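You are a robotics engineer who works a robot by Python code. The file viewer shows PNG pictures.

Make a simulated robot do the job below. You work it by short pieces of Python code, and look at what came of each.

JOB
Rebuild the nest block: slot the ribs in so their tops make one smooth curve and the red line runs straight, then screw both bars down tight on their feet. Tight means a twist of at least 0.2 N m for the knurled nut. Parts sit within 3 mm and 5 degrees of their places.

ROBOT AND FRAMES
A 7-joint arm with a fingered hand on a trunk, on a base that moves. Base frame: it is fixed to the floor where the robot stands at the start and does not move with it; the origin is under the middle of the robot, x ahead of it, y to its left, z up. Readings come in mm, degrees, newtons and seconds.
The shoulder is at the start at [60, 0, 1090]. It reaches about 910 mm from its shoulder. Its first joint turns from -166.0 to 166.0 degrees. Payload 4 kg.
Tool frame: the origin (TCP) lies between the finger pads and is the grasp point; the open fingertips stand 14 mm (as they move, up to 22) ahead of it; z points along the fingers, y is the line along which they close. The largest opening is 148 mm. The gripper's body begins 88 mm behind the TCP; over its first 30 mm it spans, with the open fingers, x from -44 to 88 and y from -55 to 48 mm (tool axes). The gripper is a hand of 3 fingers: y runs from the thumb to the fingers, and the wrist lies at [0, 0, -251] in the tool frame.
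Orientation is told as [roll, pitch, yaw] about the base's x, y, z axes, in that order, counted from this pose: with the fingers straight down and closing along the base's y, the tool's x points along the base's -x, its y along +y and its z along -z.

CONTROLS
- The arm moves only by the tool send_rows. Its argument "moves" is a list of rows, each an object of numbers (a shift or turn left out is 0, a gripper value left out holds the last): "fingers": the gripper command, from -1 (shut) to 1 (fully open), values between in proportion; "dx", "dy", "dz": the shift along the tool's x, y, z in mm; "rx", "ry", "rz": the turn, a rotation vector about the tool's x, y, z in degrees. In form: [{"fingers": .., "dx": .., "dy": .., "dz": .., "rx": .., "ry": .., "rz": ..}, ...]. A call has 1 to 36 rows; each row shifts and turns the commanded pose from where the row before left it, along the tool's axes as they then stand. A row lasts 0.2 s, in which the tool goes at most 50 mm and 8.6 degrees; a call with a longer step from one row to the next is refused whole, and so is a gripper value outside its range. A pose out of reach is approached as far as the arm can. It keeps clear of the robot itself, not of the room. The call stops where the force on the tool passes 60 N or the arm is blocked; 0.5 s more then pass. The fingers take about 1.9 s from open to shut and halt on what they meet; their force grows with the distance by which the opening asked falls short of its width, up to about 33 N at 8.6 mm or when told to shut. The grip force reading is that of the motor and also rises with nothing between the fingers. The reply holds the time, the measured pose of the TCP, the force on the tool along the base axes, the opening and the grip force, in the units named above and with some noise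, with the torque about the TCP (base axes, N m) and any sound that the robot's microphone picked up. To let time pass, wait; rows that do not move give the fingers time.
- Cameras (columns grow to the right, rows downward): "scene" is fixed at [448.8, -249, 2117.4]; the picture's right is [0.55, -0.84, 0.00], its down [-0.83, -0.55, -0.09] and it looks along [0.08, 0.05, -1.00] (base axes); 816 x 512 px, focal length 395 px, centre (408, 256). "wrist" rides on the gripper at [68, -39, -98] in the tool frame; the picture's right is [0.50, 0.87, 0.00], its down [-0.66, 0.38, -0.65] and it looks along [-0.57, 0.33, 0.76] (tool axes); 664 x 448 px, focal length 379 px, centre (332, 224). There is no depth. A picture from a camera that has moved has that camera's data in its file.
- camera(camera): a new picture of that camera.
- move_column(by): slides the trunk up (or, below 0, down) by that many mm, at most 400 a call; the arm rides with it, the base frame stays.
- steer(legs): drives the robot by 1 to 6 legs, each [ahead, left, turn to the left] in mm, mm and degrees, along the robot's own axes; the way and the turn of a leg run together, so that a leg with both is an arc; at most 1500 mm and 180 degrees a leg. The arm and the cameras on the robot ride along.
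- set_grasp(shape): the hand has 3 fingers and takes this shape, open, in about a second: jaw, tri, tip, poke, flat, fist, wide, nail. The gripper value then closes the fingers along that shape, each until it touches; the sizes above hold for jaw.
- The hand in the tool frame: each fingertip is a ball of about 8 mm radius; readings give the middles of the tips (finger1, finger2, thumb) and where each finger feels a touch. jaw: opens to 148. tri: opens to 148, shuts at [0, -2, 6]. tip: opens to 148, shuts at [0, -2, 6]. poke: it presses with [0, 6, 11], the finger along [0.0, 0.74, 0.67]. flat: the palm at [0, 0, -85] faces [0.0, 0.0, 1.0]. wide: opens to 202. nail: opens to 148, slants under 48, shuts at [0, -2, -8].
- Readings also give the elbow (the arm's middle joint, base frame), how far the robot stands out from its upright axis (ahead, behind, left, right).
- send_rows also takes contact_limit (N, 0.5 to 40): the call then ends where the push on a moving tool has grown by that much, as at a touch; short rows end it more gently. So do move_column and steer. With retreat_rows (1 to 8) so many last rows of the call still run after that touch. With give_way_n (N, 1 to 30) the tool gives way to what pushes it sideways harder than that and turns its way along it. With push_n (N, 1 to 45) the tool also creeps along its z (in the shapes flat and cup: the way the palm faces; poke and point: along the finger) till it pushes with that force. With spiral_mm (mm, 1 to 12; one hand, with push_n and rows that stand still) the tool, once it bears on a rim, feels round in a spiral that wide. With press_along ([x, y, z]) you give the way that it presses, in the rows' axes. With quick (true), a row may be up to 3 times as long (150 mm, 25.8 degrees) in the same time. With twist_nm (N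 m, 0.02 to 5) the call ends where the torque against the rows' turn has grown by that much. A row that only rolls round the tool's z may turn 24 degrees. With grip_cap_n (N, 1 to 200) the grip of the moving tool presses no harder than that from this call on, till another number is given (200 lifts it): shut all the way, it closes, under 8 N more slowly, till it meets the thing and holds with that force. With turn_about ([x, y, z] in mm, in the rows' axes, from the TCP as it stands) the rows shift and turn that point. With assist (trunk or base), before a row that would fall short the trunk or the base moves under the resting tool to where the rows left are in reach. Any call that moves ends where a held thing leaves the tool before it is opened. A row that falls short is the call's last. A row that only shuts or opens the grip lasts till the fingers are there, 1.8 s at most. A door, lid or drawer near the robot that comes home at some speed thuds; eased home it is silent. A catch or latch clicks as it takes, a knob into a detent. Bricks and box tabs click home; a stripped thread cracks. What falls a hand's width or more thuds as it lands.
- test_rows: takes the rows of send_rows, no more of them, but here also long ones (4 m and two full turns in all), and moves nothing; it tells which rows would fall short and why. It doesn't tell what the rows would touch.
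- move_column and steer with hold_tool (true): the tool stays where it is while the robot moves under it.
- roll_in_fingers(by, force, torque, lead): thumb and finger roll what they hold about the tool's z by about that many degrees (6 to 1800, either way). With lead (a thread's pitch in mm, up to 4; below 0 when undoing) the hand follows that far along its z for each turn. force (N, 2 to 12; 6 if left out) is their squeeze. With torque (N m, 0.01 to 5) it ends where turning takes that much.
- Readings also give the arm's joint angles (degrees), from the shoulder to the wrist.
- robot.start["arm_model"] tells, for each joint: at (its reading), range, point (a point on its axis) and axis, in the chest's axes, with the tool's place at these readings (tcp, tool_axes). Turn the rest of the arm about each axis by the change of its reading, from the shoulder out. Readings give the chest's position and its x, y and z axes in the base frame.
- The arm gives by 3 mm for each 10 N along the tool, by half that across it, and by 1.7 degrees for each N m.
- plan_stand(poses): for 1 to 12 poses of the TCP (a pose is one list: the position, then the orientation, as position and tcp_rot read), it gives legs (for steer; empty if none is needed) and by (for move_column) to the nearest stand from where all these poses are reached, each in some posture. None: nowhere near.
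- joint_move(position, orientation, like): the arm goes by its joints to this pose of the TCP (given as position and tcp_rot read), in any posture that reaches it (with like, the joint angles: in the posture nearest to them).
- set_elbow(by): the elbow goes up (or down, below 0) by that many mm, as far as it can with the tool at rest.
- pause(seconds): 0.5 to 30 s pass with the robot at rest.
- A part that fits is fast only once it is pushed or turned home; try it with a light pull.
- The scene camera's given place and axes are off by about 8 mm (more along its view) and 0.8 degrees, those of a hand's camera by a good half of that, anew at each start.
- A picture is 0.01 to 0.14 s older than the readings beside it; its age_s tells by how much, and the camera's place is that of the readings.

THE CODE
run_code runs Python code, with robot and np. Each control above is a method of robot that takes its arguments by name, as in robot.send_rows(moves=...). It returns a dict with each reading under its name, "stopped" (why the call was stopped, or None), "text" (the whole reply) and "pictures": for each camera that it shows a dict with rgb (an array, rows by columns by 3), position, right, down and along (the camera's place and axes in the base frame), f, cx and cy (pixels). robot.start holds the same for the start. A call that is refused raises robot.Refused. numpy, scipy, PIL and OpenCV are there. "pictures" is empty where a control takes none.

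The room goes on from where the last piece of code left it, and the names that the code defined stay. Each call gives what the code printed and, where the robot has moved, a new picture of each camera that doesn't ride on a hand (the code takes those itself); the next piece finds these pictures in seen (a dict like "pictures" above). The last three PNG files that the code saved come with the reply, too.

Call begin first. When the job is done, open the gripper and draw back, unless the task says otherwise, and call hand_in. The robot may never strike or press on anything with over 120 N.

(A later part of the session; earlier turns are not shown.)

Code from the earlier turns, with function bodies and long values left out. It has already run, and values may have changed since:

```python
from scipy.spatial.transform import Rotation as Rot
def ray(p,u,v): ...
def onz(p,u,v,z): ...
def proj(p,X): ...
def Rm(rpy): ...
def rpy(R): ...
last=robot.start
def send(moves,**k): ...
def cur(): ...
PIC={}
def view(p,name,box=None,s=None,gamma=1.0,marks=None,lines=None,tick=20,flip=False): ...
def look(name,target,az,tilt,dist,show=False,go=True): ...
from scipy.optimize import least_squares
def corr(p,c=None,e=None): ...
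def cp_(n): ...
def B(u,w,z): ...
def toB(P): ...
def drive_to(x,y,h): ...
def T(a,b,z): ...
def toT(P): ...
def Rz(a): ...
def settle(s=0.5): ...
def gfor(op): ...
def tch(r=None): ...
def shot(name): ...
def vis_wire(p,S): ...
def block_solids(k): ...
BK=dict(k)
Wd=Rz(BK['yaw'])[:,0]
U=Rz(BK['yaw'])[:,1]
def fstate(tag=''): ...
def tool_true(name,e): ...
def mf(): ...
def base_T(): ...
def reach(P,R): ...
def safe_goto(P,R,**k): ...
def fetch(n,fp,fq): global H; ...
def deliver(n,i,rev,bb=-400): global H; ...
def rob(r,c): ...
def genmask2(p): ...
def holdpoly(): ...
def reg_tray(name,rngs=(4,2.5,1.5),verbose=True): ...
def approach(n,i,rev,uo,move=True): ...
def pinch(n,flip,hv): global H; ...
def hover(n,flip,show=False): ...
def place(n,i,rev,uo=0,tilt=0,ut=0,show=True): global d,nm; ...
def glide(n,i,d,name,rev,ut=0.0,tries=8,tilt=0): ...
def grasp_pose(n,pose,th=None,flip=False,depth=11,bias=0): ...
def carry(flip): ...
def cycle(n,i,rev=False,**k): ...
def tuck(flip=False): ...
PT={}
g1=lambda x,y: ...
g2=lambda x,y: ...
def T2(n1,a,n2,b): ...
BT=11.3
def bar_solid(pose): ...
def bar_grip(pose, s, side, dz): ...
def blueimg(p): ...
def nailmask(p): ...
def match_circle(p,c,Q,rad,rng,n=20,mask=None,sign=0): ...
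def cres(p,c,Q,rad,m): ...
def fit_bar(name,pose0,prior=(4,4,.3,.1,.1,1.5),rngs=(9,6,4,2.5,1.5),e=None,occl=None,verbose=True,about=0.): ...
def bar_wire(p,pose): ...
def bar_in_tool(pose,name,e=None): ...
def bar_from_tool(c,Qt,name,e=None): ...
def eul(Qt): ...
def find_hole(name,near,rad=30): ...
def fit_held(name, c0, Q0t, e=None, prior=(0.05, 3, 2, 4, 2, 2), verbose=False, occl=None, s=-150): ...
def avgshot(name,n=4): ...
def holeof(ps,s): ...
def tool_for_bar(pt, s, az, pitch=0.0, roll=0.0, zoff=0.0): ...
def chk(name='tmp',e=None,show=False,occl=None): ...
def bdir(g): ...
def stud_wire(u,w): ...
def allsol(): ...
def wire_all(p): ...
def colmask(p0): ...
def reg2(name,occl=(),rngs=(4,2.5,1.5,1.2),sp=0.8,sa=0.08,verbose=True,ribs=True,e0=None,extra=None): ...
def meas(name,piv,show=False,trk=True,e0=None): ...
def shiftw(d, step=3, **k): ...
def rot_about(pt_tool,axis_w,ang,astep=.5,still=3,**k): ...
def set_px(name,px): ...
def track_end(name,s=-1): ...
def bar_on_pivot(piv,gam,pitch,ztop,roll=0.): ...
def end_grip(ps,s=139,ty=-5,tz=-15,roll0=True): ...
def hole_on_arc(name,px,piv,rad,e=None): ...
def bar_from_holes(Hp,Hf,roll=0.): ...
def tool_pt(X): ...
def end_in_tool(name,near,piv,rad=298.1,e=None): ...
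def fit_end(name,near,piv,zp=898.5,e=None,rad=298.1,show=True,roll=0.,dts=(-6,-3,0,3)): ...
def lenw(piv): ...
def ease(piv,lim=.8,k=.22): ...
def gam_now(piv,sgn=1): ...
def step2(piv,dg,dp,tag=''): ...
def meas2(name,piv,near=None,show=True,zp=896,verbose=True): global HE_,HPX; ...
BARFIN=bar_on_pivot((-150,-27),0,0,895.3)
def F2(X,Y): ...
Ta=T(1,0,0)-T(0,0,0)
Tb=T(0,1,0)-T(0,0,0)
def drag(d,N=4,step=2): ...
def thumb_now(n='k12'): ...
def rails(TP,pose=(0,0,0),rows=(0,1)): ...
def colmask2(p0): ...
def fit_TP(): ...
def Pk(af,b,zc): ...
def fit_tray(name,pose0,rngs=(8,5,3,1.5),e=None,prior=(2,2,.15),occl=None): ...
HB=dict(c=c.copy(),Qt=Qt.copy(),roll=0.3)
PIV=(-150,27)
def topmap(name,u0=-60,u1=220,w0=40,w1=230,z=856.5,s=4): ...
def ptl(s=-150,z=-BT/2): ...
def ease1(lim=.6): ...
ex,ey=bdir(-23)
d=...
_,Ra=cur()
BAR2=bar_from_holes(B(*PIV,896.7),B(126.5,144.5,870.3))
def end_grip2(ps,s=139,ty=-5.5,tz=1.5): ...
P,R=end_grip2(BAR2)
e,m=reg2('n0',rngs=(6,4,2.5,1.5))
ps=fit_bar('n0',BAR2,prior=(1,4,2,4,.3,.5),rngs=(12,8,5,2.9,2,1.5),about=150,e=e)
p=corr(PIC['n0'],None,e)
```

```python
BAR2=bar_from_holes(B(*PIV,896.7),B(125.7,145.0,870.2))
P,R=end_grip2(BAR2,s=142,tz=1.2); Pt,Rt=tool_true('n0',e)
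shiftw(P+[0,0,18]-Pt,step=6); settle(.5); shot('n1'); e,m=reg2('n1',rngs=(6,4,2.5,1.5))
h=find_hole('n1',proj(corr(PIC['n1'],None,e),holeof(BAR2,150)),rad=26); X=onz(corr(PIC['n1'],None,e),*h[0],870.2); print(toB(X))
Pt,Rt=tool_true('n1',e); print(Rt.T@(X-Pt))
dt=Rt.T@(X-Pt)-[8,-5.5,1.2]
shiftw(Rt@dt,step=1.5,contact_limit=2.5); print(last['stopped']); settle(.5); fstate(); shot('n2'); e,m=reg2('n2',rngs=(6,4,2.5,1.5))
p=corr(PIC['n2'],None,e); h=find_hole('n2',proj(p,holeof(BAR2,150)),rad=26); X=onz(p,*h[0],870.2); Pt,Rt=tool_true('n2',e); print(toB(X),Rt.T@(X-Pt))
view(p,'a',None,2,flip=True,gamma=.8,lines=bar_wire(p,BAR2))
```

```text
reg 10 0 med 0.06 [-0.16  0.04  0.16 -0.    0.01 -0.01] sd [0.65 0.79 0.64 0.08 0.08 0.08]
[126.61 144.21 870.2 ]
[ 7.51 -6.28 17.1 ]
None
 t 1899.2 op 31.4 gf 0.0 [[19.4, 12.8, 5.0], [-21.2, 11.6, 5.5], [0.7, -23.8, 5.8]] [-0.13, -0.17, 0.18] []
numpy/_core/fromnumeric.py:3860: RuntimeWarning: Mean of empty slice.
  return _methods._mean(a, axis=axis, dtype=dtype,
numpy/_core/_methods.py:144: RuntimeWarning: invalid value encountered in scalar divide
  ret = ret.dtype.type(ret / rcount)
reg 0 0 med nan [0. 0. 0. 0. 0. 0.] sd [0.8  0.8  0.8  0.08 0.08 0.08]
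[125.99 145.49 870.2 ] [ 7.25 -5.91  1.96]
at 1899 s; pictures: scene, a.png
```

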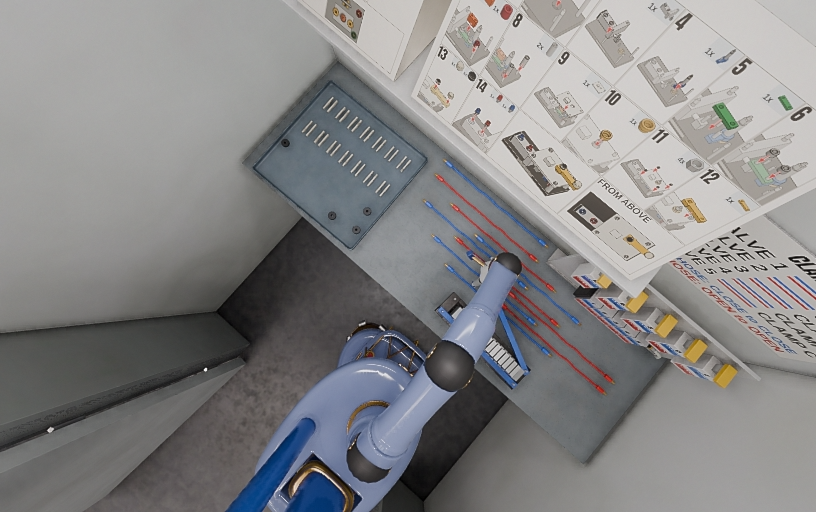

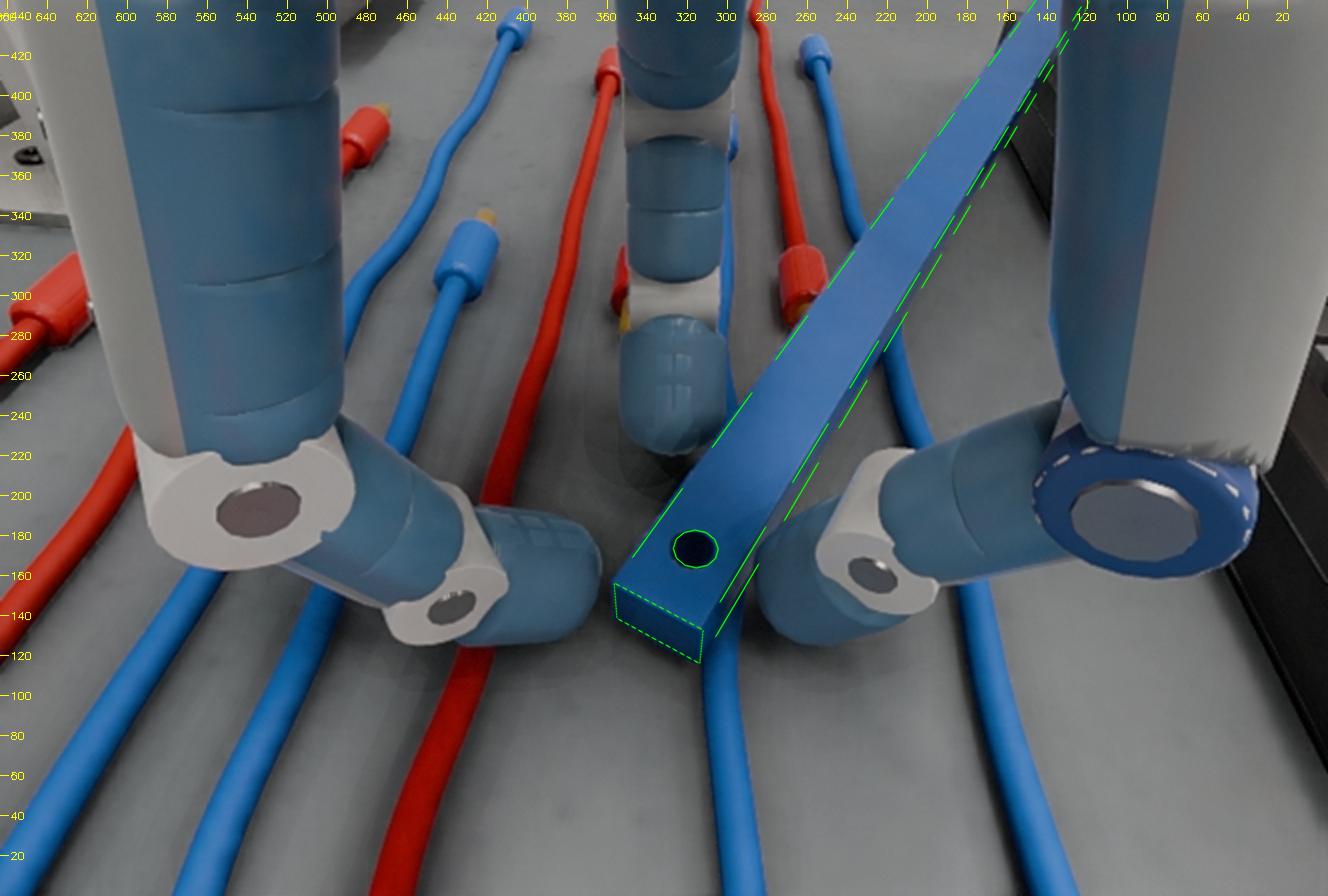

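```python
send([{'dx':-1.3,'dz':1.0},{},{}]); print(mf())
send([{'fingers':gfor(25)},{},{}],grip_cap_n=7); send([{'fingers':-1}]); send([{}]*5); settle(1); fstate()
for i in range(3):
    fa=ease(PIV); ex,ey=lenw(PIV)
    rot_about(tool_pt(B(*PIV,890)),-ey,[1.0,2.,2.][i],astep=.4,still=4)
    print(i,'before %.1f'%fa,'F along %.1f side %.1f z %.1f'%(mf()@ex,mf()@ey,mf()[2]),toB(cur()[0]),last['opening'])
    if abs(mf()[2])>2.5 or last['opening']<19: break
ease(PIV); shot('n3'); fstate()
view(cp_('n3'),'a',None,2,flip=True,gamma=.8)
```

```text
[ 0.19  0.16 -0.2 ]
 t 1904.3 op 24.4 gf 6.9 [[13.6, 7.8, 4.1], [-14.0, 8.6, 4.2], [0.6, -19.0, 4.6]] [0.55, -0.13, 0.18] ['touch: [[13.6, 2.3, 4.4], [-13.9, 2.0, 4.3], [0.3, -13.3, 4.9]]']
0 before 0.2 F along -0.5 side 0.1 z -0.6 [114.8  148.79 875.1 ] 24.4
1 before -0.5 F along -0.9 side 0.1 z -0.8 [115.9  148.64 886.8 ] 24.4
2 before 0.1 F along -1.2 side 0.1 z -0.8 [115.48 147.71 897.6 ] 24.0
 t 1912.4 op 24.0 gf 7.7 [[13.6, 8.1, 5.2], [-14.0, 8.6, 4.2], [0.6, -19.0, 4.6]] [-0.04, 0.56, -1.02] ['touch: [[14.7, 2.6, 4.5], [-13.8, 1.8, 5.2], [0.2, -14.9, 5.6]]']
at 1912 s; pictures: scene, a.png
```

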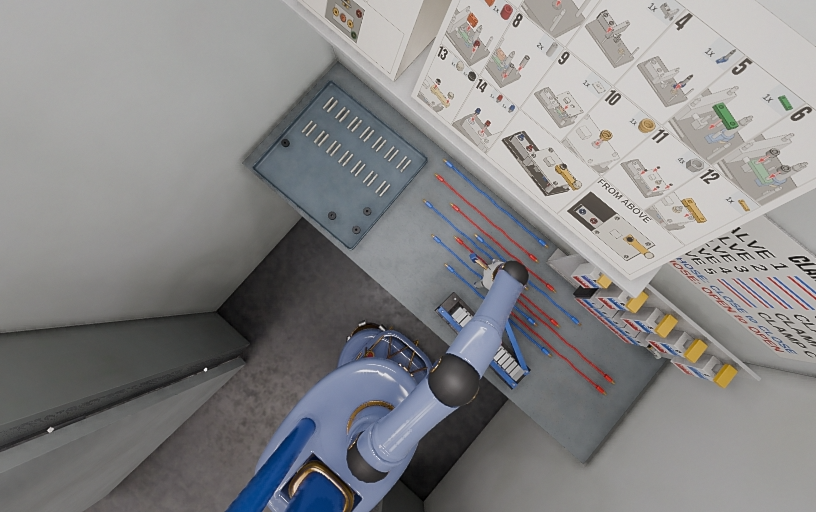

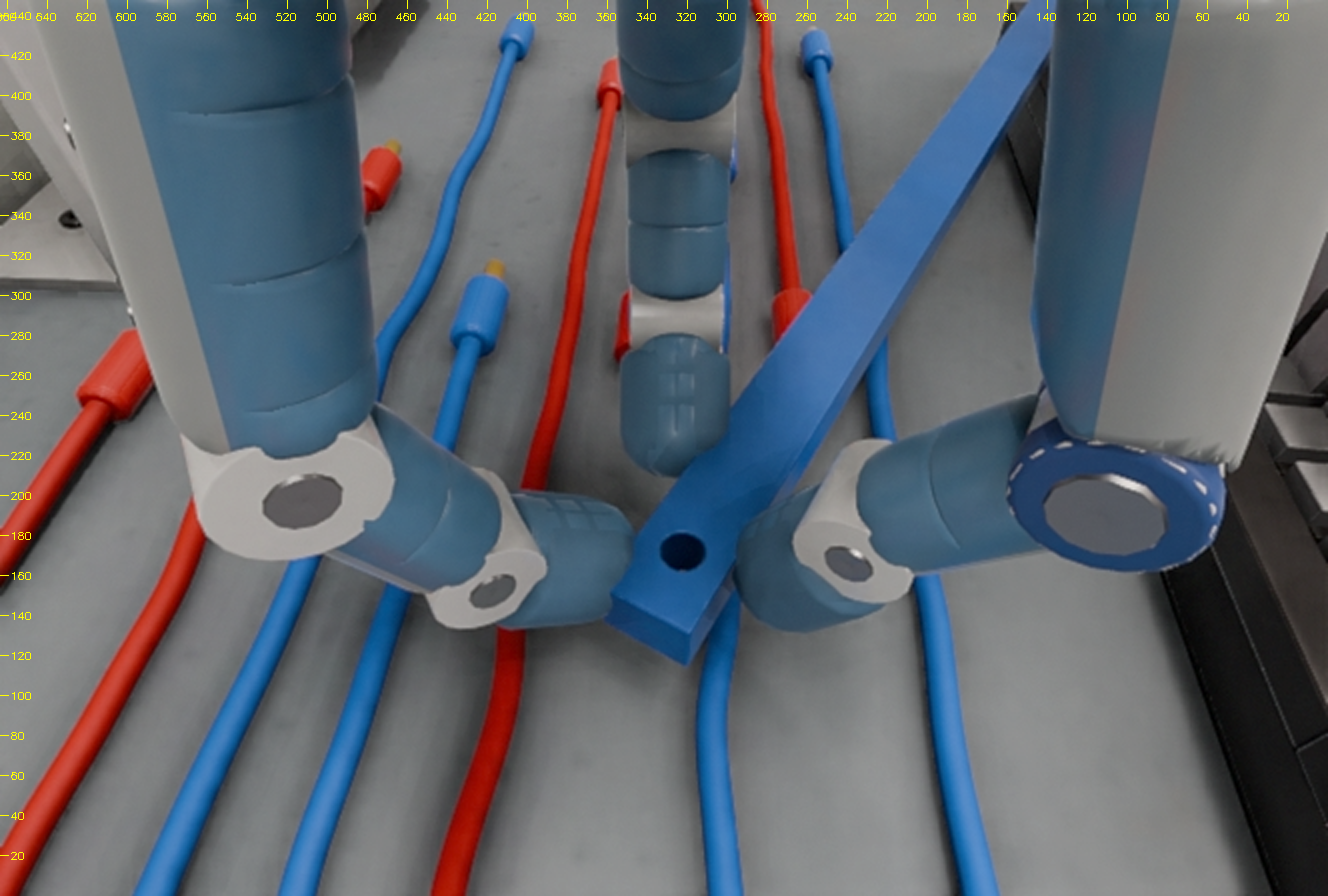

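```python
for i in range(6):
    z=cur()[0][2]
    step2(PIV,2.2,np.clip((925.5-z)/291*57.3,-.5,1.3),i)
ease(PIV); settle(.5); shot('n4'); fstate()
e,m=reg2('n4',rngs=(6,4,2.5,1.5))
ps=fit_end('n4',(322,172),PIV,zp=896,e=e,rad=297.8,dts=(3,-3,0),show=False)
Pt,Rt=tool_true('n4',e); print(toB(Pt),rpy(Rt))
p=corr(PIC['n4'],None,e); view(p,'a',None,2,flip=True,gamma=.8,lines=wire_all(p)+stud_wire(150,27)+bar_wire(p,ps))
```

```text
0 F along -0.2 side -0.1 z -1.0 [119.24 137.81 903.7 ] 24.0 None
1 F along 0.0 side 0.1 z -1.1 [122.48 126.08 910.1 ] 24.0 None
2 F along 0.0 side 0.1 z -0.9 [126.46 114.89 916.3 ] 23.8 None
3 F along 0.9 side 0.6 z -0.7 [127.53 103.97 924.2 ] 23.8 None
4 F along -0.3 side 0.4 z -0.8 [131.43  95.57 924.  ] 23.8 None
5 F along 0.2 side 0.4 z -0.9 [132.59  81.04 924.5 ] 23.8 None
 t 1926.0 op 23.8 gf 7.1 [[13.6, 8.1, 5.2], [-14.0, 8.6, 4.2], [0.6, -19.0, 4.6]] [0.6, 0.03, -1.03] ['touch: [[13.4, 3.1, 5.1], [-14.5, 2.2, 5.1], [-0.2, -14.1, 5.2]]']
reg 170 66 med 0.31 [ 0.37 -1.05  0.1  -0.02 -0.01  0.02] sd [0.26 0.25 0.45 0.07 0.08 0.05]
bar 179 [0, 14] med 0.12 d [-1.76 -0.74 -2.71 -0.71  0.3  -0.24] sd [0.19 0.1  0.35 0.27 0.18 0.05]
3 [143.23  77.44 923.93] [ 8.73 -4.92  1.44] [67.11 -5.59 -0.69]
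bar 180 [0, 14] med 0.10 d [ 0.81  0.62  1.63 -0.64 -0.23 -0.06] sd [0.19 0.1  0.36 0.27 0.18 0.05]
-3 [142.93  77.56 923.22] [ 8.38 -4.76  2.11] [67.   -5.15 -0.64]
bar 181 [0, 14] med 0.12 d [-0.45 -0.06 -0.54 -0.68  0.04 -0.15] sd [0.19 0.1  0.36 0.27 0.18 0.05]
0 [143.08  77.5  923.58] [ 8.55 -4.84  1.77] [67.06 -5.37 -0.66]
[133.72  80.84 924.57] [   0.25    5.3  -112.51]
at 1926 s; pictures: scene, a.png
```

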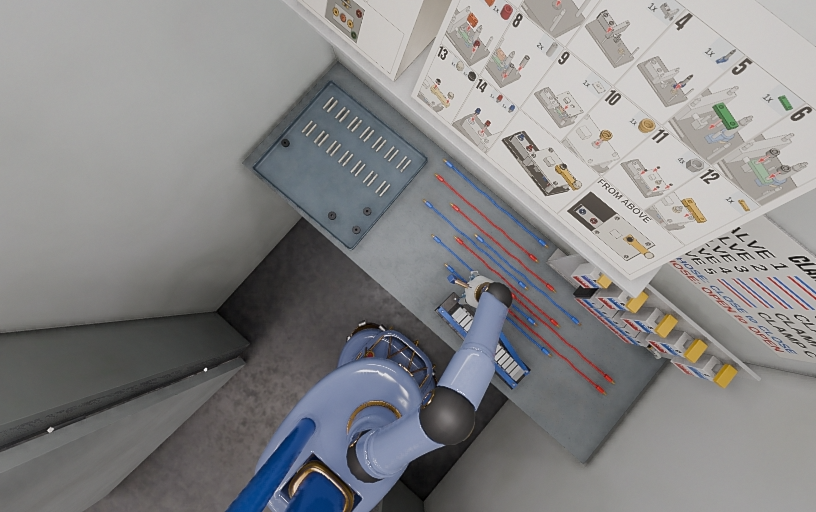

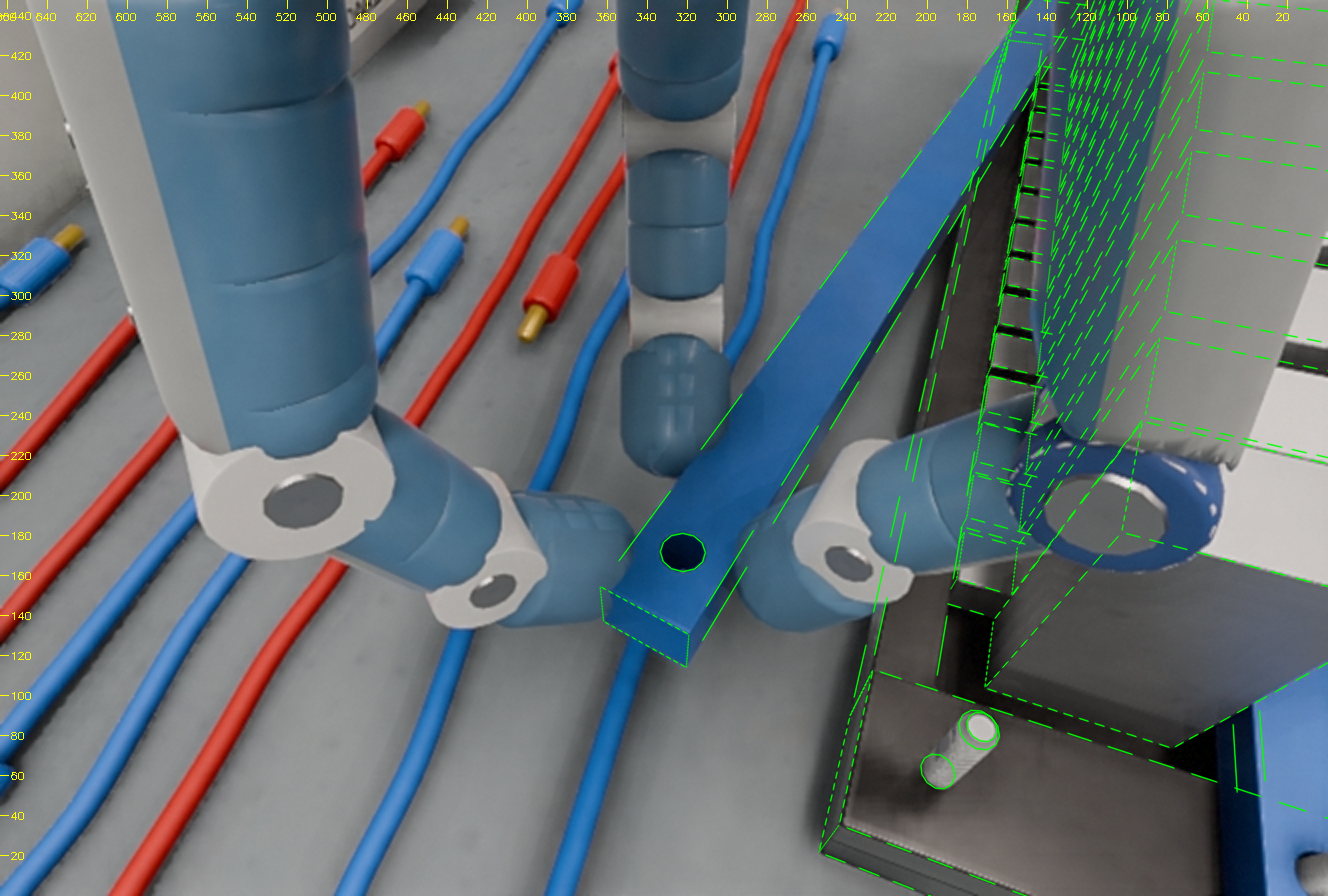

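```python
HE_=np.array([8.55,-4.85,1.8])
def meas2(name,piv,near=None,show=True,zp=896,verbose=True):
    shot(name); e,m=reg2(name,verbose=False,rngs=(7,4,2.5,1.5,1.2),ribs=False,occl=bar_solid(BARFIN)); p=corr(PIC[name],None,e); Pt,Rt=tool_true(name,e)
    h=find_hole(name,proj(p,Pt+Rt@HE_) if near is None else near,rad=24)
    o,d=ray(p,*h[0]); X=o+d*((Pt+Rt@HE_-o)@Rt[:,2])/(d@Rt[:,2])
    ps=bar_from_holes(B(*piv,zp),X); Q=Rot.from_rotvec(ps[3:],degrees=True); hb=toB(X+Q.apply([0,0,-BT]))
    print(name,'n',len(m[0]),'px',h[0],'area %.0f'%h[1],'hole bottom',hb,'tcp',toB(Pt),'e',e[:3],'F',last.get('mean force'))
    if show: view(p,'a',None,2,flip=True,gamma=.8,lines=[(a,b) for a,b in vis_wire(p,block_solids(BK))]+stud_wire(150,-27)+stud_wire(150,27)+bar_wire(p,ps))
    return hb,toB(Pt),e
hb,tc,e=meas2('n5',PIV,show=False)
for g in (.22,.28,.36,.5,.7,.8):
    step2(PIV,g*np.degrees((hb[1]-27.3)/299),np.clip((926.3-tc[2])/291*57.3*.7,-.5,.5),g); hb,tc,e=meas2('n5',PIV,show=(g==.8))
ease(PIV); fstate()
```

```text
n5 n 147 px [323.1  171.77] area 263 hole bottom [144.59  78.43 912.93] tcp [134.09  81.45 925.19] e [ 1.05 -0.84  0.72] F [0.6, 0.03, -1.03]
0.22 F along -0.6 side 0.0 z -1.1 [135.15  70.39 927.2 ] 23.8 None
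n5 n 104 px [322.9  172.06] area 266 hole bottom [146.29  68.1  915.47] tcp [135.94  71.52 927.66] e [-0.2  -0.12  0.46] F [-0.24, -0.56, -1.1]
0.28 F along -1.3 side -0.1 z -0.9 [136.72  61.2  926.6 ] 23.8 None
n5 n 152 px [322.62 172.17] area 271 hole bottom [147.73  56.65 914.03] tcp [137.63  60.52 926.26] e [ 0.07 -0.23 -0.08] F [-0.3, -1.26, -0.88]
0.36 F along 0.3 side -0.1 z -1.1 [136.9   52.23 926.8 ] 23.7 None
n5 n 98 px [322.61 171.82] area 278 hole bottom [148.02  47.87 914.43] tcp [137.91  52.1  926.62] e [-0.54  0.82  0.04] F [0.15, 0.26, -1.11]
0.5 F along -1.1 side -0.2 z -1.0 [136.79  40.65 927.  ] 23.7 None
n5 n 109 px [307.49 170.51] area 1 hole bottom [147.2   31.93 914.35] tcp [139.14  40.99 926.79] e [-0.13 -0.5   0.33] F [-0.15, -1.15, -0.99]
0.7 F along 0.7 side 0.1 z -0.9 [138.51  38.31 925.1 ] 23.7 None
Traceback (most recent call last):
  File "code175", line 12, in <module>
    step2(PIV,g*np.degrees((hb[1]-27.3)/299),np.clip((926.3-tc[2])/291*57.3*.7,-.5,.5),g); hb,tc,e=meas2('n5',PIV,show=(g==.8))
                                                                                                   ~~~~~^^^^^^^^^^^^^^^^^^^^^^^
  File "code175", line 5, in meas2
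    o,d=ray(p,*h[0]); X=o+d*((Pt+Rt@HE_-o)@Rt[:,2])/(d@Rt[:,2])
               ~^^^
TypeError: 'NoneType' object is not subscriptable
at 1939 s; pictures: scene
```

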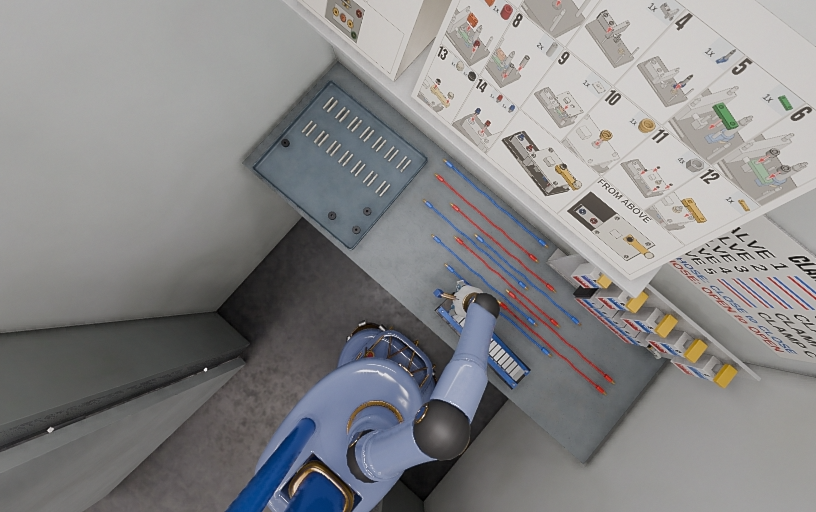

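```python
e,m=reg2('n5',rngs=(7,4,2.5,1.5,1.2),ribs=False,occl=bar_solid(BARFIN)); p=corr(PIC['n5'],None,e)
view(p,'a',None,2,flip=True,gamma=.7,lines=list(vis_wire(p,block_solids(BK)))+stud_wire(150,-27)+stud_wire(150,27))
view(p,'b',(260,90,390,210),8,flip=True,gamma=.7)
print(toB(tool_true('n5',e)[0]))
```

```text
reg 115 0 med 0.17 [ 0.06 -0.45 -0.12 -0.03 -0.03 -0.03] sd [0.19 0.22 0.17 0.08 0.07 0.07]
[138.73  38.45 925.34]
at 1939 s; pictures: a.png, b.png
```

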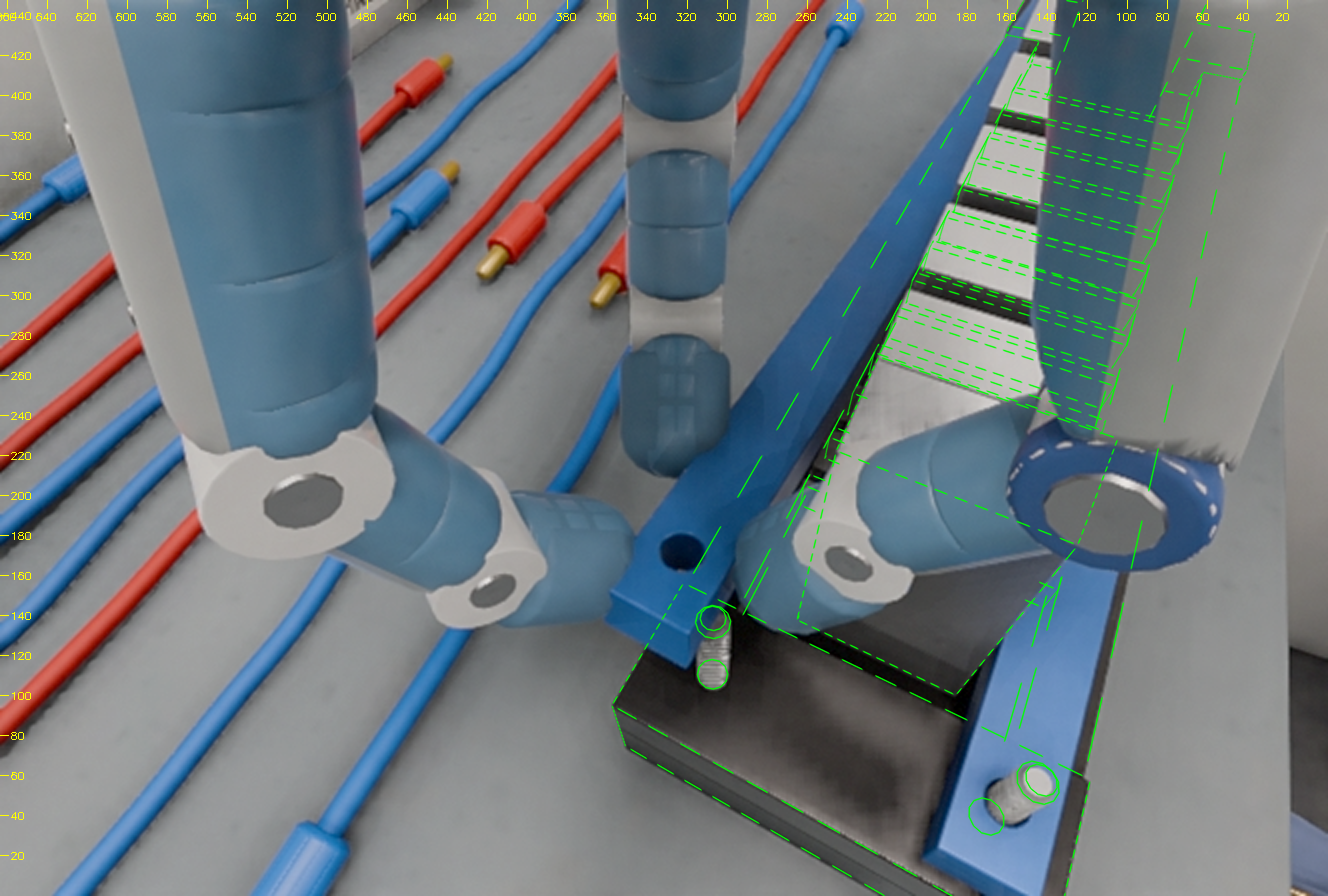

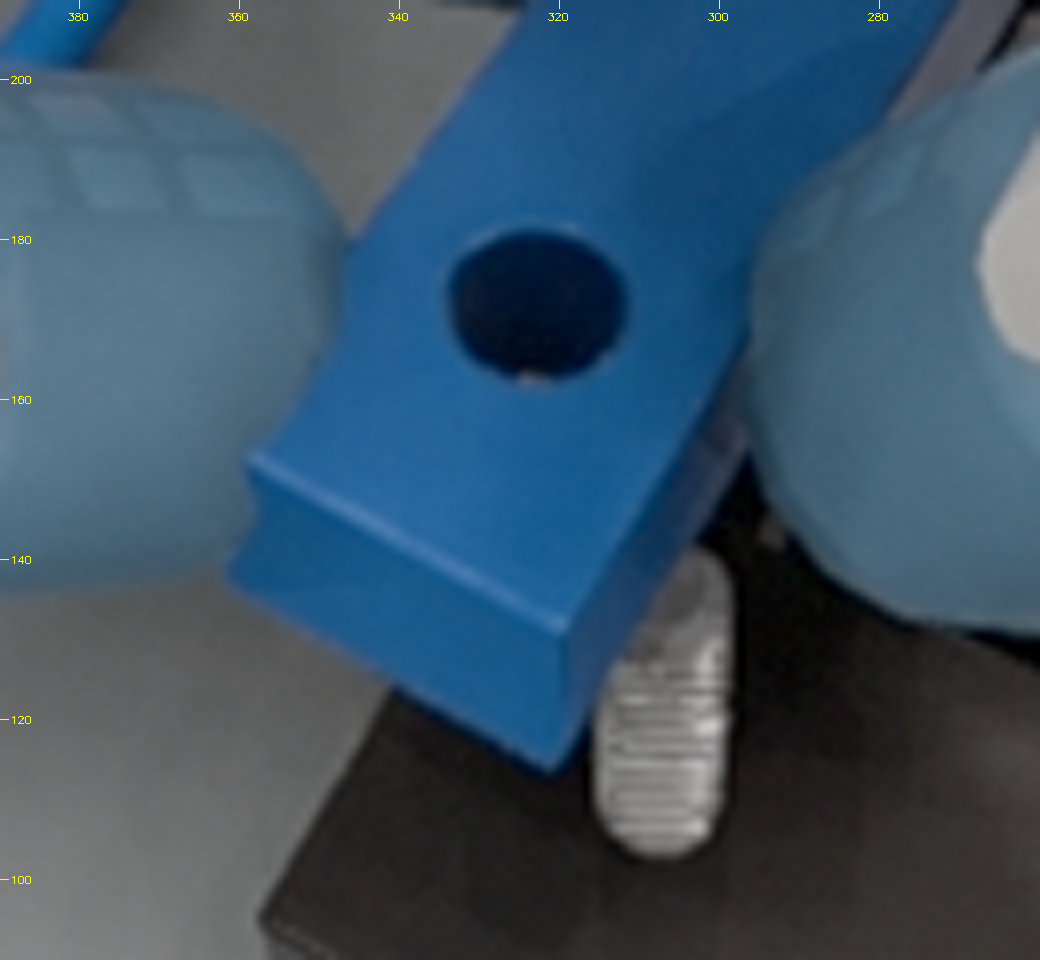

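```python
def meas2(name,piv,show=True,zp=896):
    global HE_
    shot(name); e,m=reg2(name,verbose=False,rngs=(7,4,2.5,1.5,1.2),ribs=False,occl=bar_solid(BARFIN)); p=corr(PIC[name],None,e); Pt,Rt=tool_true(name,e)
    x=HE_[:2].copy(); f=lambda x:Pt+Rt@np.r_[x,HE_[2]]
    for rng in (4,2):
        mc=match_circle(p,f(x),Rt,3.6,rng,sign=1)
        if len(mc[0])>8: x=least_squares(lambda x:rob(cres(p,f(x),Rt,3.6,mc),.7),x).x
    X=f(x)
    ps=bar_from_holes(B(*piv,zp),X); Q=Rot.from_rotvec(ps[3:],degrees=True); hb=toB(X+Q.apply([0,0,-BT]))
    print(name,'n',len(m[0]),'in tool',x,'hole bottom',hb,'tcp',toB(Pt),'e',e[:3],'F',last.get('mean force'))
    if show: view(p,'a',(200,60,420,260),5,flip=True,gamma=.7,lines=stud_wire(150,27)+bar_wire(p,ps))
    return hb,toB(Pt),e
hb,tc,e=meas2('n6',PIV,show=False)
for g in (.6,.8):
    step2(PIV,g*np.degrees((hb[1]-27.2)/299),np.clip((926-tc[2])/291*57.3*.7,-.5,.5),g); hb,tc,e=meas2('n6',PIV)
ease(PIV); hb,tc,e=meas2('n6',PIV)
```

```text
n6 n 116 in tool [ 8.56 -4.74] hole bottom [148.57  33.88 913.12] tcp [138.73  38.45 925.34] e [ 0.06 -0.45 -0.12] F [0.13, 0.7, -0.91]
0.6 F along 0.2 side -0.2 z -0.8 [138.24  35.39 925.1 ] 23.7 None
n6 n 109 in tool [ 8.48 -4.75] hole bottom [148.66  29.7  913.85] tcp [138.93  34.43 926.07] e [ 0.79 -0.32 -0.03] F [0.19, 0.12, -0.81]
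0.8 F along 0.2 side -0.3 z -0.6 [138.33  31.78 925.2 ] 23.7 None
n6 n 103 in tool [ 8.52 -4.79] hole bottom [149.12  27.19 914.53] tcp [139.38  32.04 926.75] e [ 0.32 -0.48 -0.97] F [0.3, 0.16, -0.62]
n6 n 104 in tool [ 8.53 -4.79] hole bottom [149.12  27.19 914.53] tcp [139.38  32.04 926.75] e [ 0.31 -0.48 -0.97] F [0.3, 0.16, -0.62]
at 1942 s; pictures: scene, a.png
```

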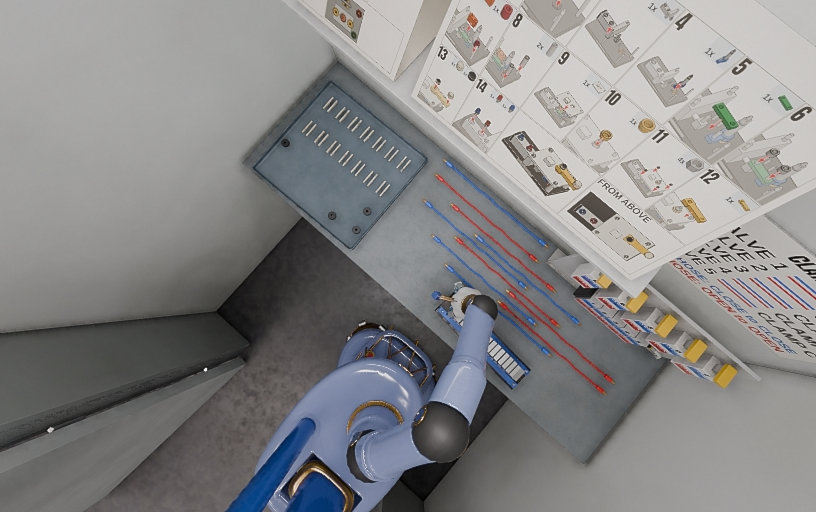

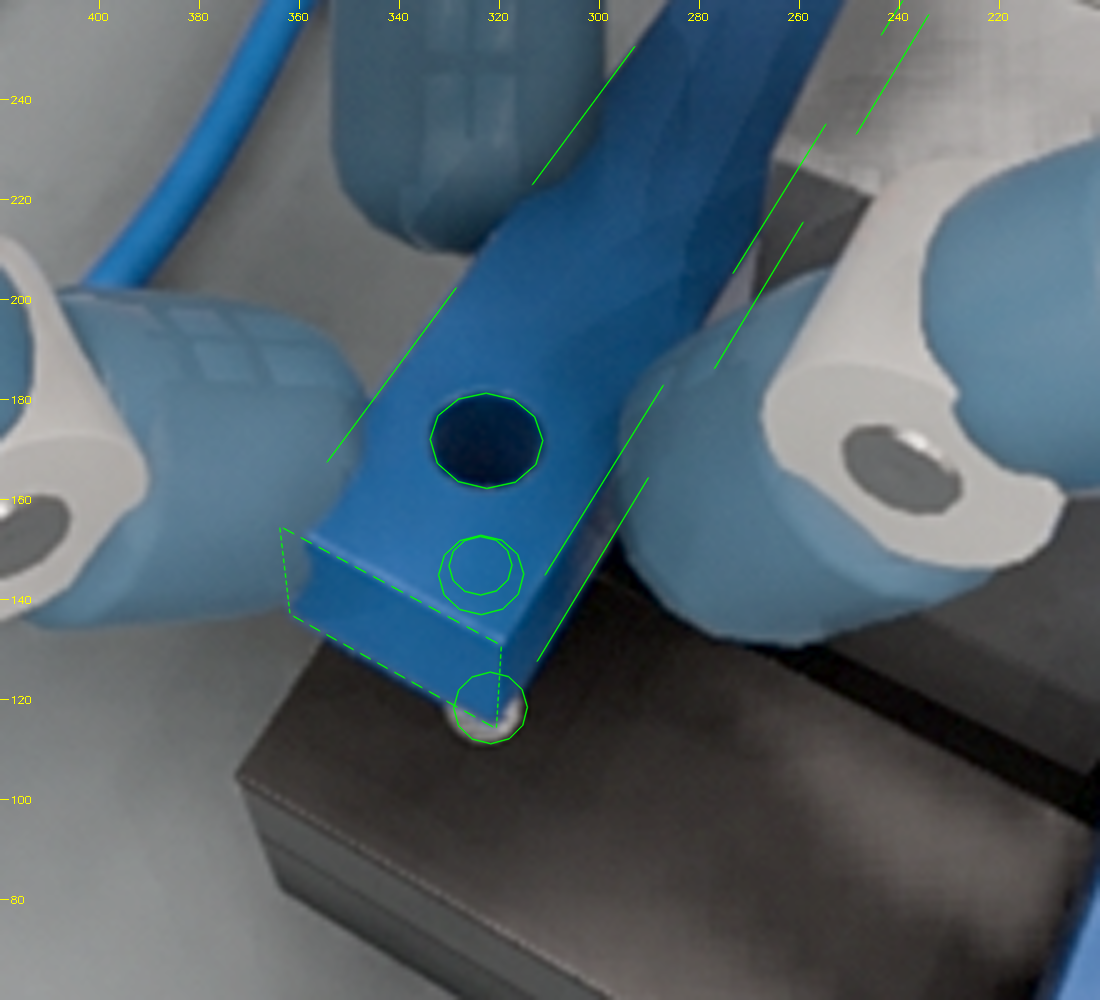

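```python
for i in range(11):
    fa=mf()@U; fw=mf()@Wd
    dw=np.clip((27.1-hb[1])*.6,-.6,.6) if abs(fw)<.8 else np.clip(fw*.3,-.6,.6)
    _,Ra=cur(); n=2
    v=Ra.T@(dw*Wd+(np.clip(fa*.2,-.6,.6) if abs(fa)>.6 else 0)*U)/n; rv=Ra.T@(-Wd)*.45/n
    send([dict(dx=float(v[0]),dy=float(v[1]),dz=float(v[2]),rx=float(rv[0]),ry=float(rv[1]),rz=float(rv[2]))]*n+[{}]*4,turn_about=[float(t) for t in tool_pt(B(*PIV,889))])
    hb,tc,e=meas2('n7',PIV); print('   F u %.1f w %.1f z %.1f'%(mf()@U,mf()@Wd,mf()[2]))
    if mf()[2]>.6 or abs(mf()@Wd)>2.5 or hb[2]<889.5: break
fstate()
```

```text
n7 n 104 in tool [ 8.66 -4.74] hole bottom [148.85  27.04 909.87] tcp [139.15  31.83 922.21] e [ 2.2  -0.54  0.24] F [0.28, 1.07, -0.51]
   F u 1.1 w 0.0 z -0.5
n7 n 107 in tool [ 8.87 -4.76] hole bottom [148.84  27.37 908.84] tcp [138.96  32.17 921.15] e [ 0.38 -0.06  1.24] F [0.67, 2.11, -0.61]
   F u 2.2 w 0.2 z -0.6
n7 n 115 in tool [ 8.77 -4.79] hole bottom [149.39  27.04 906.65] tcp [139.71  31.88 919.08] e [ 0.25 -0.5   0.45] F [0.62, 1.46, -0.32]
   F u 1.6 w 0.3 z -0.3
n7 n 109 in tool [ 8.63 -4.86] hole bottom [149.57  27.18 903.55] tcp [140.15  32.07 916.12] e [ 0.91 -0.45 -0.39] F [0.11, 1.17, -0.89]
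   F u 1.2 w -0.2 z -0.9
n7 n 109 in tool [ 8.59 -4.82] hole bottom [149.57  27.23 903.6 ] tcp [140.19  32.08 916.18] e [ 0.9  -0.43 -0.43] F [0.16, 0.38, -0.86]
   F u 0.4 w 0.1 z -0.9
n7 n 110 in tool [ 8.78 -4.74] hole bottom [149.75  27.36 899.21] tcp [140.36  32.13 911.89] e [1.11 0.42 1.06] F [0.3, 0.79, -1.18]
   F u 0.8 w 0.1 z -1.2
n7 n 110 in tool [ 8.63 -4.85] hole bottom [149.44  27.15 898.89] tcp [140.22  32.03 911.58] e [0.88 0.27 0.27] F [0.05, 0.4, -1.17]
   F u 0.4 w -0.0 z -1.2
n7 n 109 in tool [ 7.48 -4.31] hole bottom [149.25  27.4  895.4 ] tcp [141.33  31.75 908.23] e [ 0.18 -0.32  1.41] F [-0.34, -1.55, -0.97]
   F u -1.6 w 0.0 z -1.0
n7 n 115 in tool [ 8.55 -4.85] hole bottom [150.59  27.52 894.18] tcp [141.67  32.43 907.07] e [ 0.61  0.58 -0.24] F [-0.13, 0.14, -0.62]
   F u 0.1 w -0.2 z -0.6
n7 n 119 in tool [ 8.55 -4.85] hole bottom [150.41  27.05 890.97] tcp [141.62  31.94 903.94] e [ 1.31 -0.3   0.25] F [-0.07, -0.54, -1.04]
   F u -0.5 w 0.1 z -1.0
n7 n 125 in tool [ 8.55 -4.85] hole bottom [150.28  26.65 890.34] tcp [141.53  31.55 903.32] e [ 0.25 -0.11  0.83] F [0.37, 0.23, -0.88]
   F u 0.3 w 0.3 z -0.9
 t 1956.1 op 23.7 gf 7.0 [[13.9, 7.9, 5.1], [-14.0, 8.6, 4.2], [0.6, -19.0, 4.6]] [0.37, 0.23, -0.88] ['touch: [[13.7, 1.0, 5.2], [-13.9, 2.3, 4.6], [0.1, -14.3, 5.3]]']
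at 1956 s; pictures: scene, a.png
```

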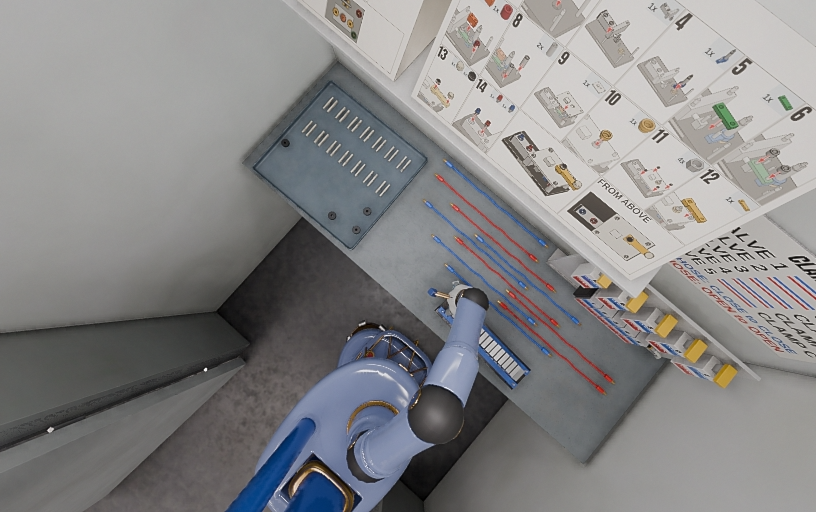

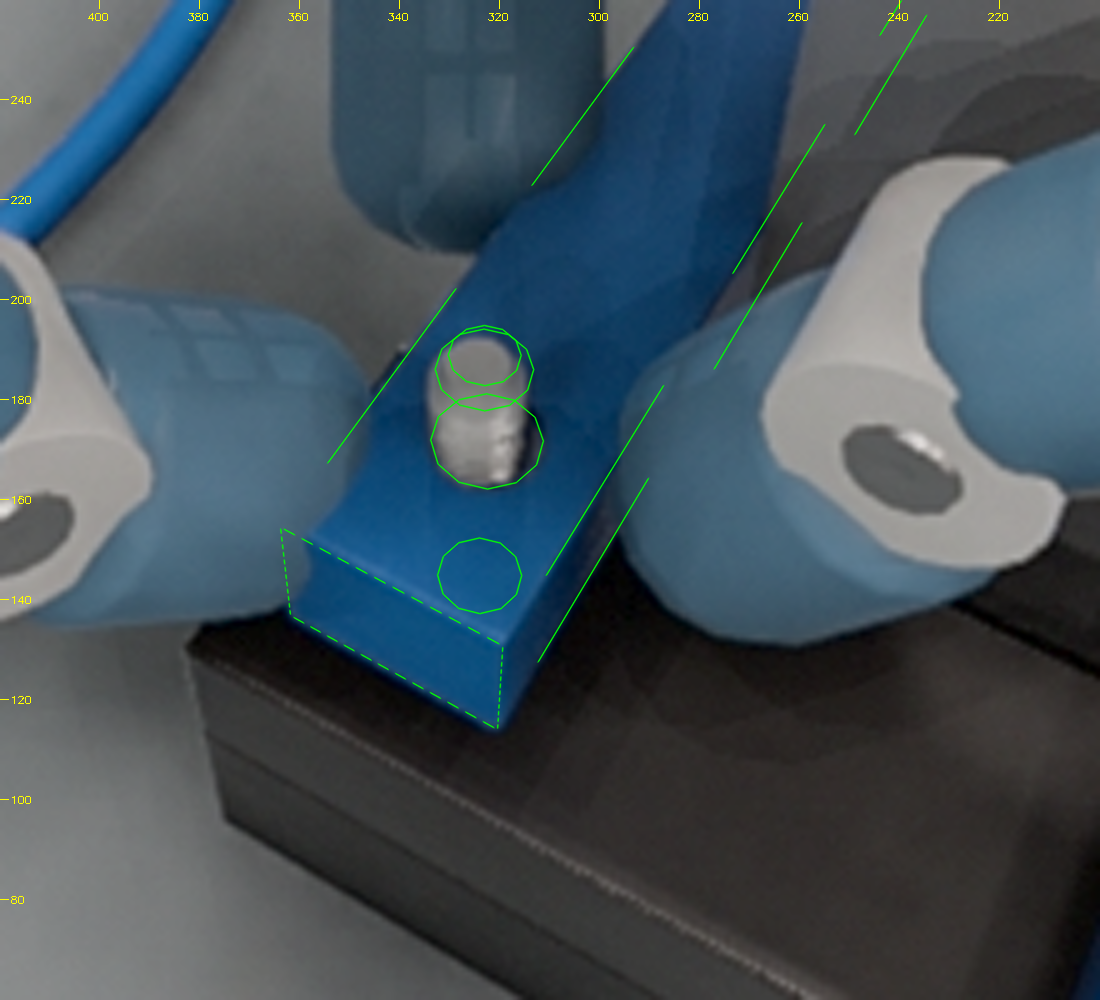

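```python
shiftw([0,0,-5.5],step=1,contact_limit=2); print(last['stopped'],mf() if last.get('mean force') else '',toB(cur()[0]))
send([{'fingers':gfor(31)}]); settle(1); fstate()
for i in range(5):
    if not tch(): break
    shiftw([0,0,.7]); settle(1); fstate()
shiftw(1*U+[0,0,30],step=3,contact_limit=2.5); print(last['stopped']); assert not last['stopped']
shiftw(10*U+[0,0,90],step=12)
send([{'fingers':1}],grip_cap_n=200)
look('o0',B(0,10,895),BK['yaw'],8,300)
p=cp_('o0'); view(p,'a',None,2,flip=True,gamma=.8)
```

```text
None [1.48 0.91 0.13] [140.32  30.19 895.9 ]
 t 1960.4 op 31.3 gf 0.2 [[16.9, 11.4, 4.8], [-16.8, 10.9, 4.6], [-0.3, -22.2, 4.7]] [1.19, -0.45, 2.36] ['touch: [-, -, [-3.6, -23.8, 13.7]]']
 t 1962.3 op 29.6 gf 0.1 [[17.3, 9.1, 5.0], [-16.8, 10.9, 4.6], [-0.2, -23.0, 6.0]] [0.69, -0.35, 2.2] ['touch: [-, -, [-5.1, -24.2, 15.7]]']
 t 1964.6 op 31.0 gf 0.1 [[16.9, 11.2, 4.5], [-16.8, 10.9, 4.6], [-0.1, -21.9, 6.9]] [0.2, -0.12, 0.23] ['touch: [-, -, [-4.5, -24.5, 14.9]]']
 t 1966.6 op 29.8 gf 0.1 [[16.5, 10.0, 4.4], [-17.3, 9.7, 5.9], [-0.1, -21.9, 6.9]] [1.22, -0.63, 0.05] ['touch: [[17.3, 3.2, 5.2], [-16.7, 3.0, 5.2], -]']
 t 1968.5 op 29.9 gf 0.1 [[16.5, 10.0, 4.4], [-16.6, 9.4, 3.4], [-0.1, -21.9, 6.9]] [1.09, -0.22, -0.56] ['touch: [[17.3, 3.8, 5.1], [-16.6, 2.2, 3.7], -]']
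 t 1970.8 op 29.8 gf 0.1 [[16.7, 10.4, 4.4], [-16.9, 9.7, 5.5], [-0.1, -21.9, 6.9]] [-0.04, -0.26, -0.21] []
None
o0 tcp [ 427.77 -518.99 1067.28] low tip 1011.1009739689504
at 1981 s; pictures: scene, a.png
```

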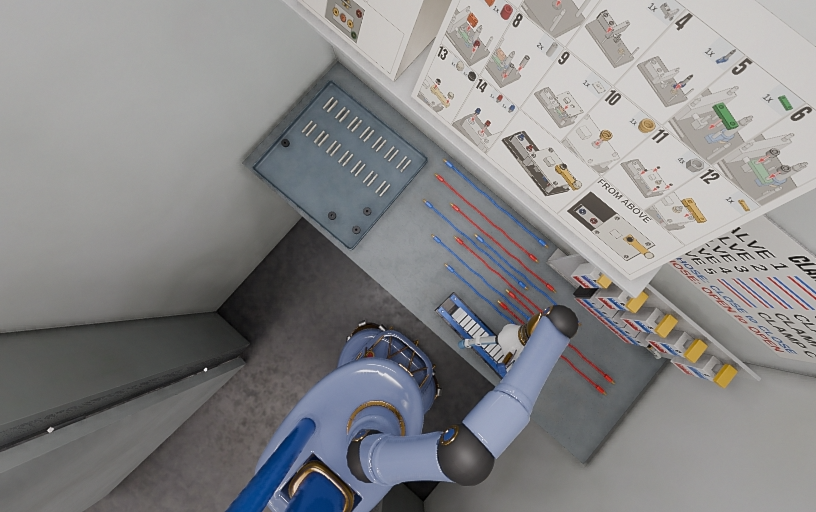

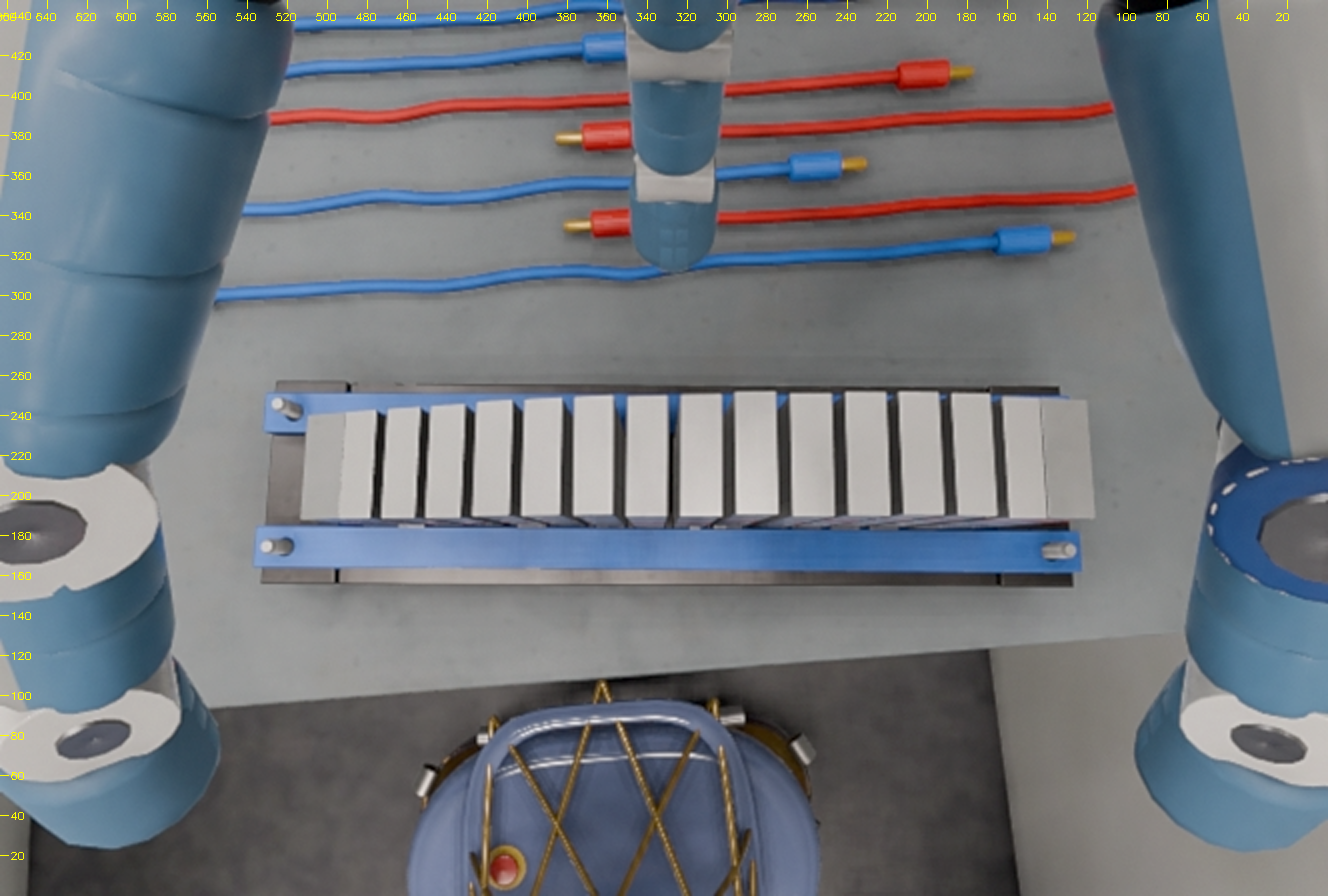

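```python
BARBIN=bar_on_pivot((-150,27),0,0,895.3)
send([{'fingers':gfor(40)}])
tuck(); drive_to(*T(50,-20,0)[:2],-7.8); print(base_T())
send([{'fingers':1}])
safe_goto(T(490,95,960),Rm([0,0,-38]),quiet=True); settle(.7); shot('p0')
safe_goto(T(520,150,960),Rm([0,0,-98]),quiet=True); settle(.7); shot('p1')
c0_=T(650,230,0)
def tray_moved(X): return (np.array(X)-c0_)@Rz(1.4).T+c0_-0.5*Ta+9.2*Tb
NUT={k:tray_moved(PT[k]) for k in ('N0','N1','N2','N3')}
for k,v in NUT.items(): print(k,toT(v))
view(cp_('p0'),'a',None,2,flip=True,gamma=.7,marks=list(NUT.values())); view(cp_('p1'),'b',None,2,flip=True,gamma=.7,marks=list(NUT.values())[:3])
```

```text
base [51.2, -26.7, -8.1] None  tcp [486.6, -142.6, 1114.7]
[ 54.35 -19.5    0.  ]
N0 [585.36  74.93 873.05]
N1 [518.7   62.32 873.46]
N2 [504.69 150.4  872.79]
N3 [582.03 422.65 872.79]
at 1996 s; pictures: scene, a.png, b.png
```

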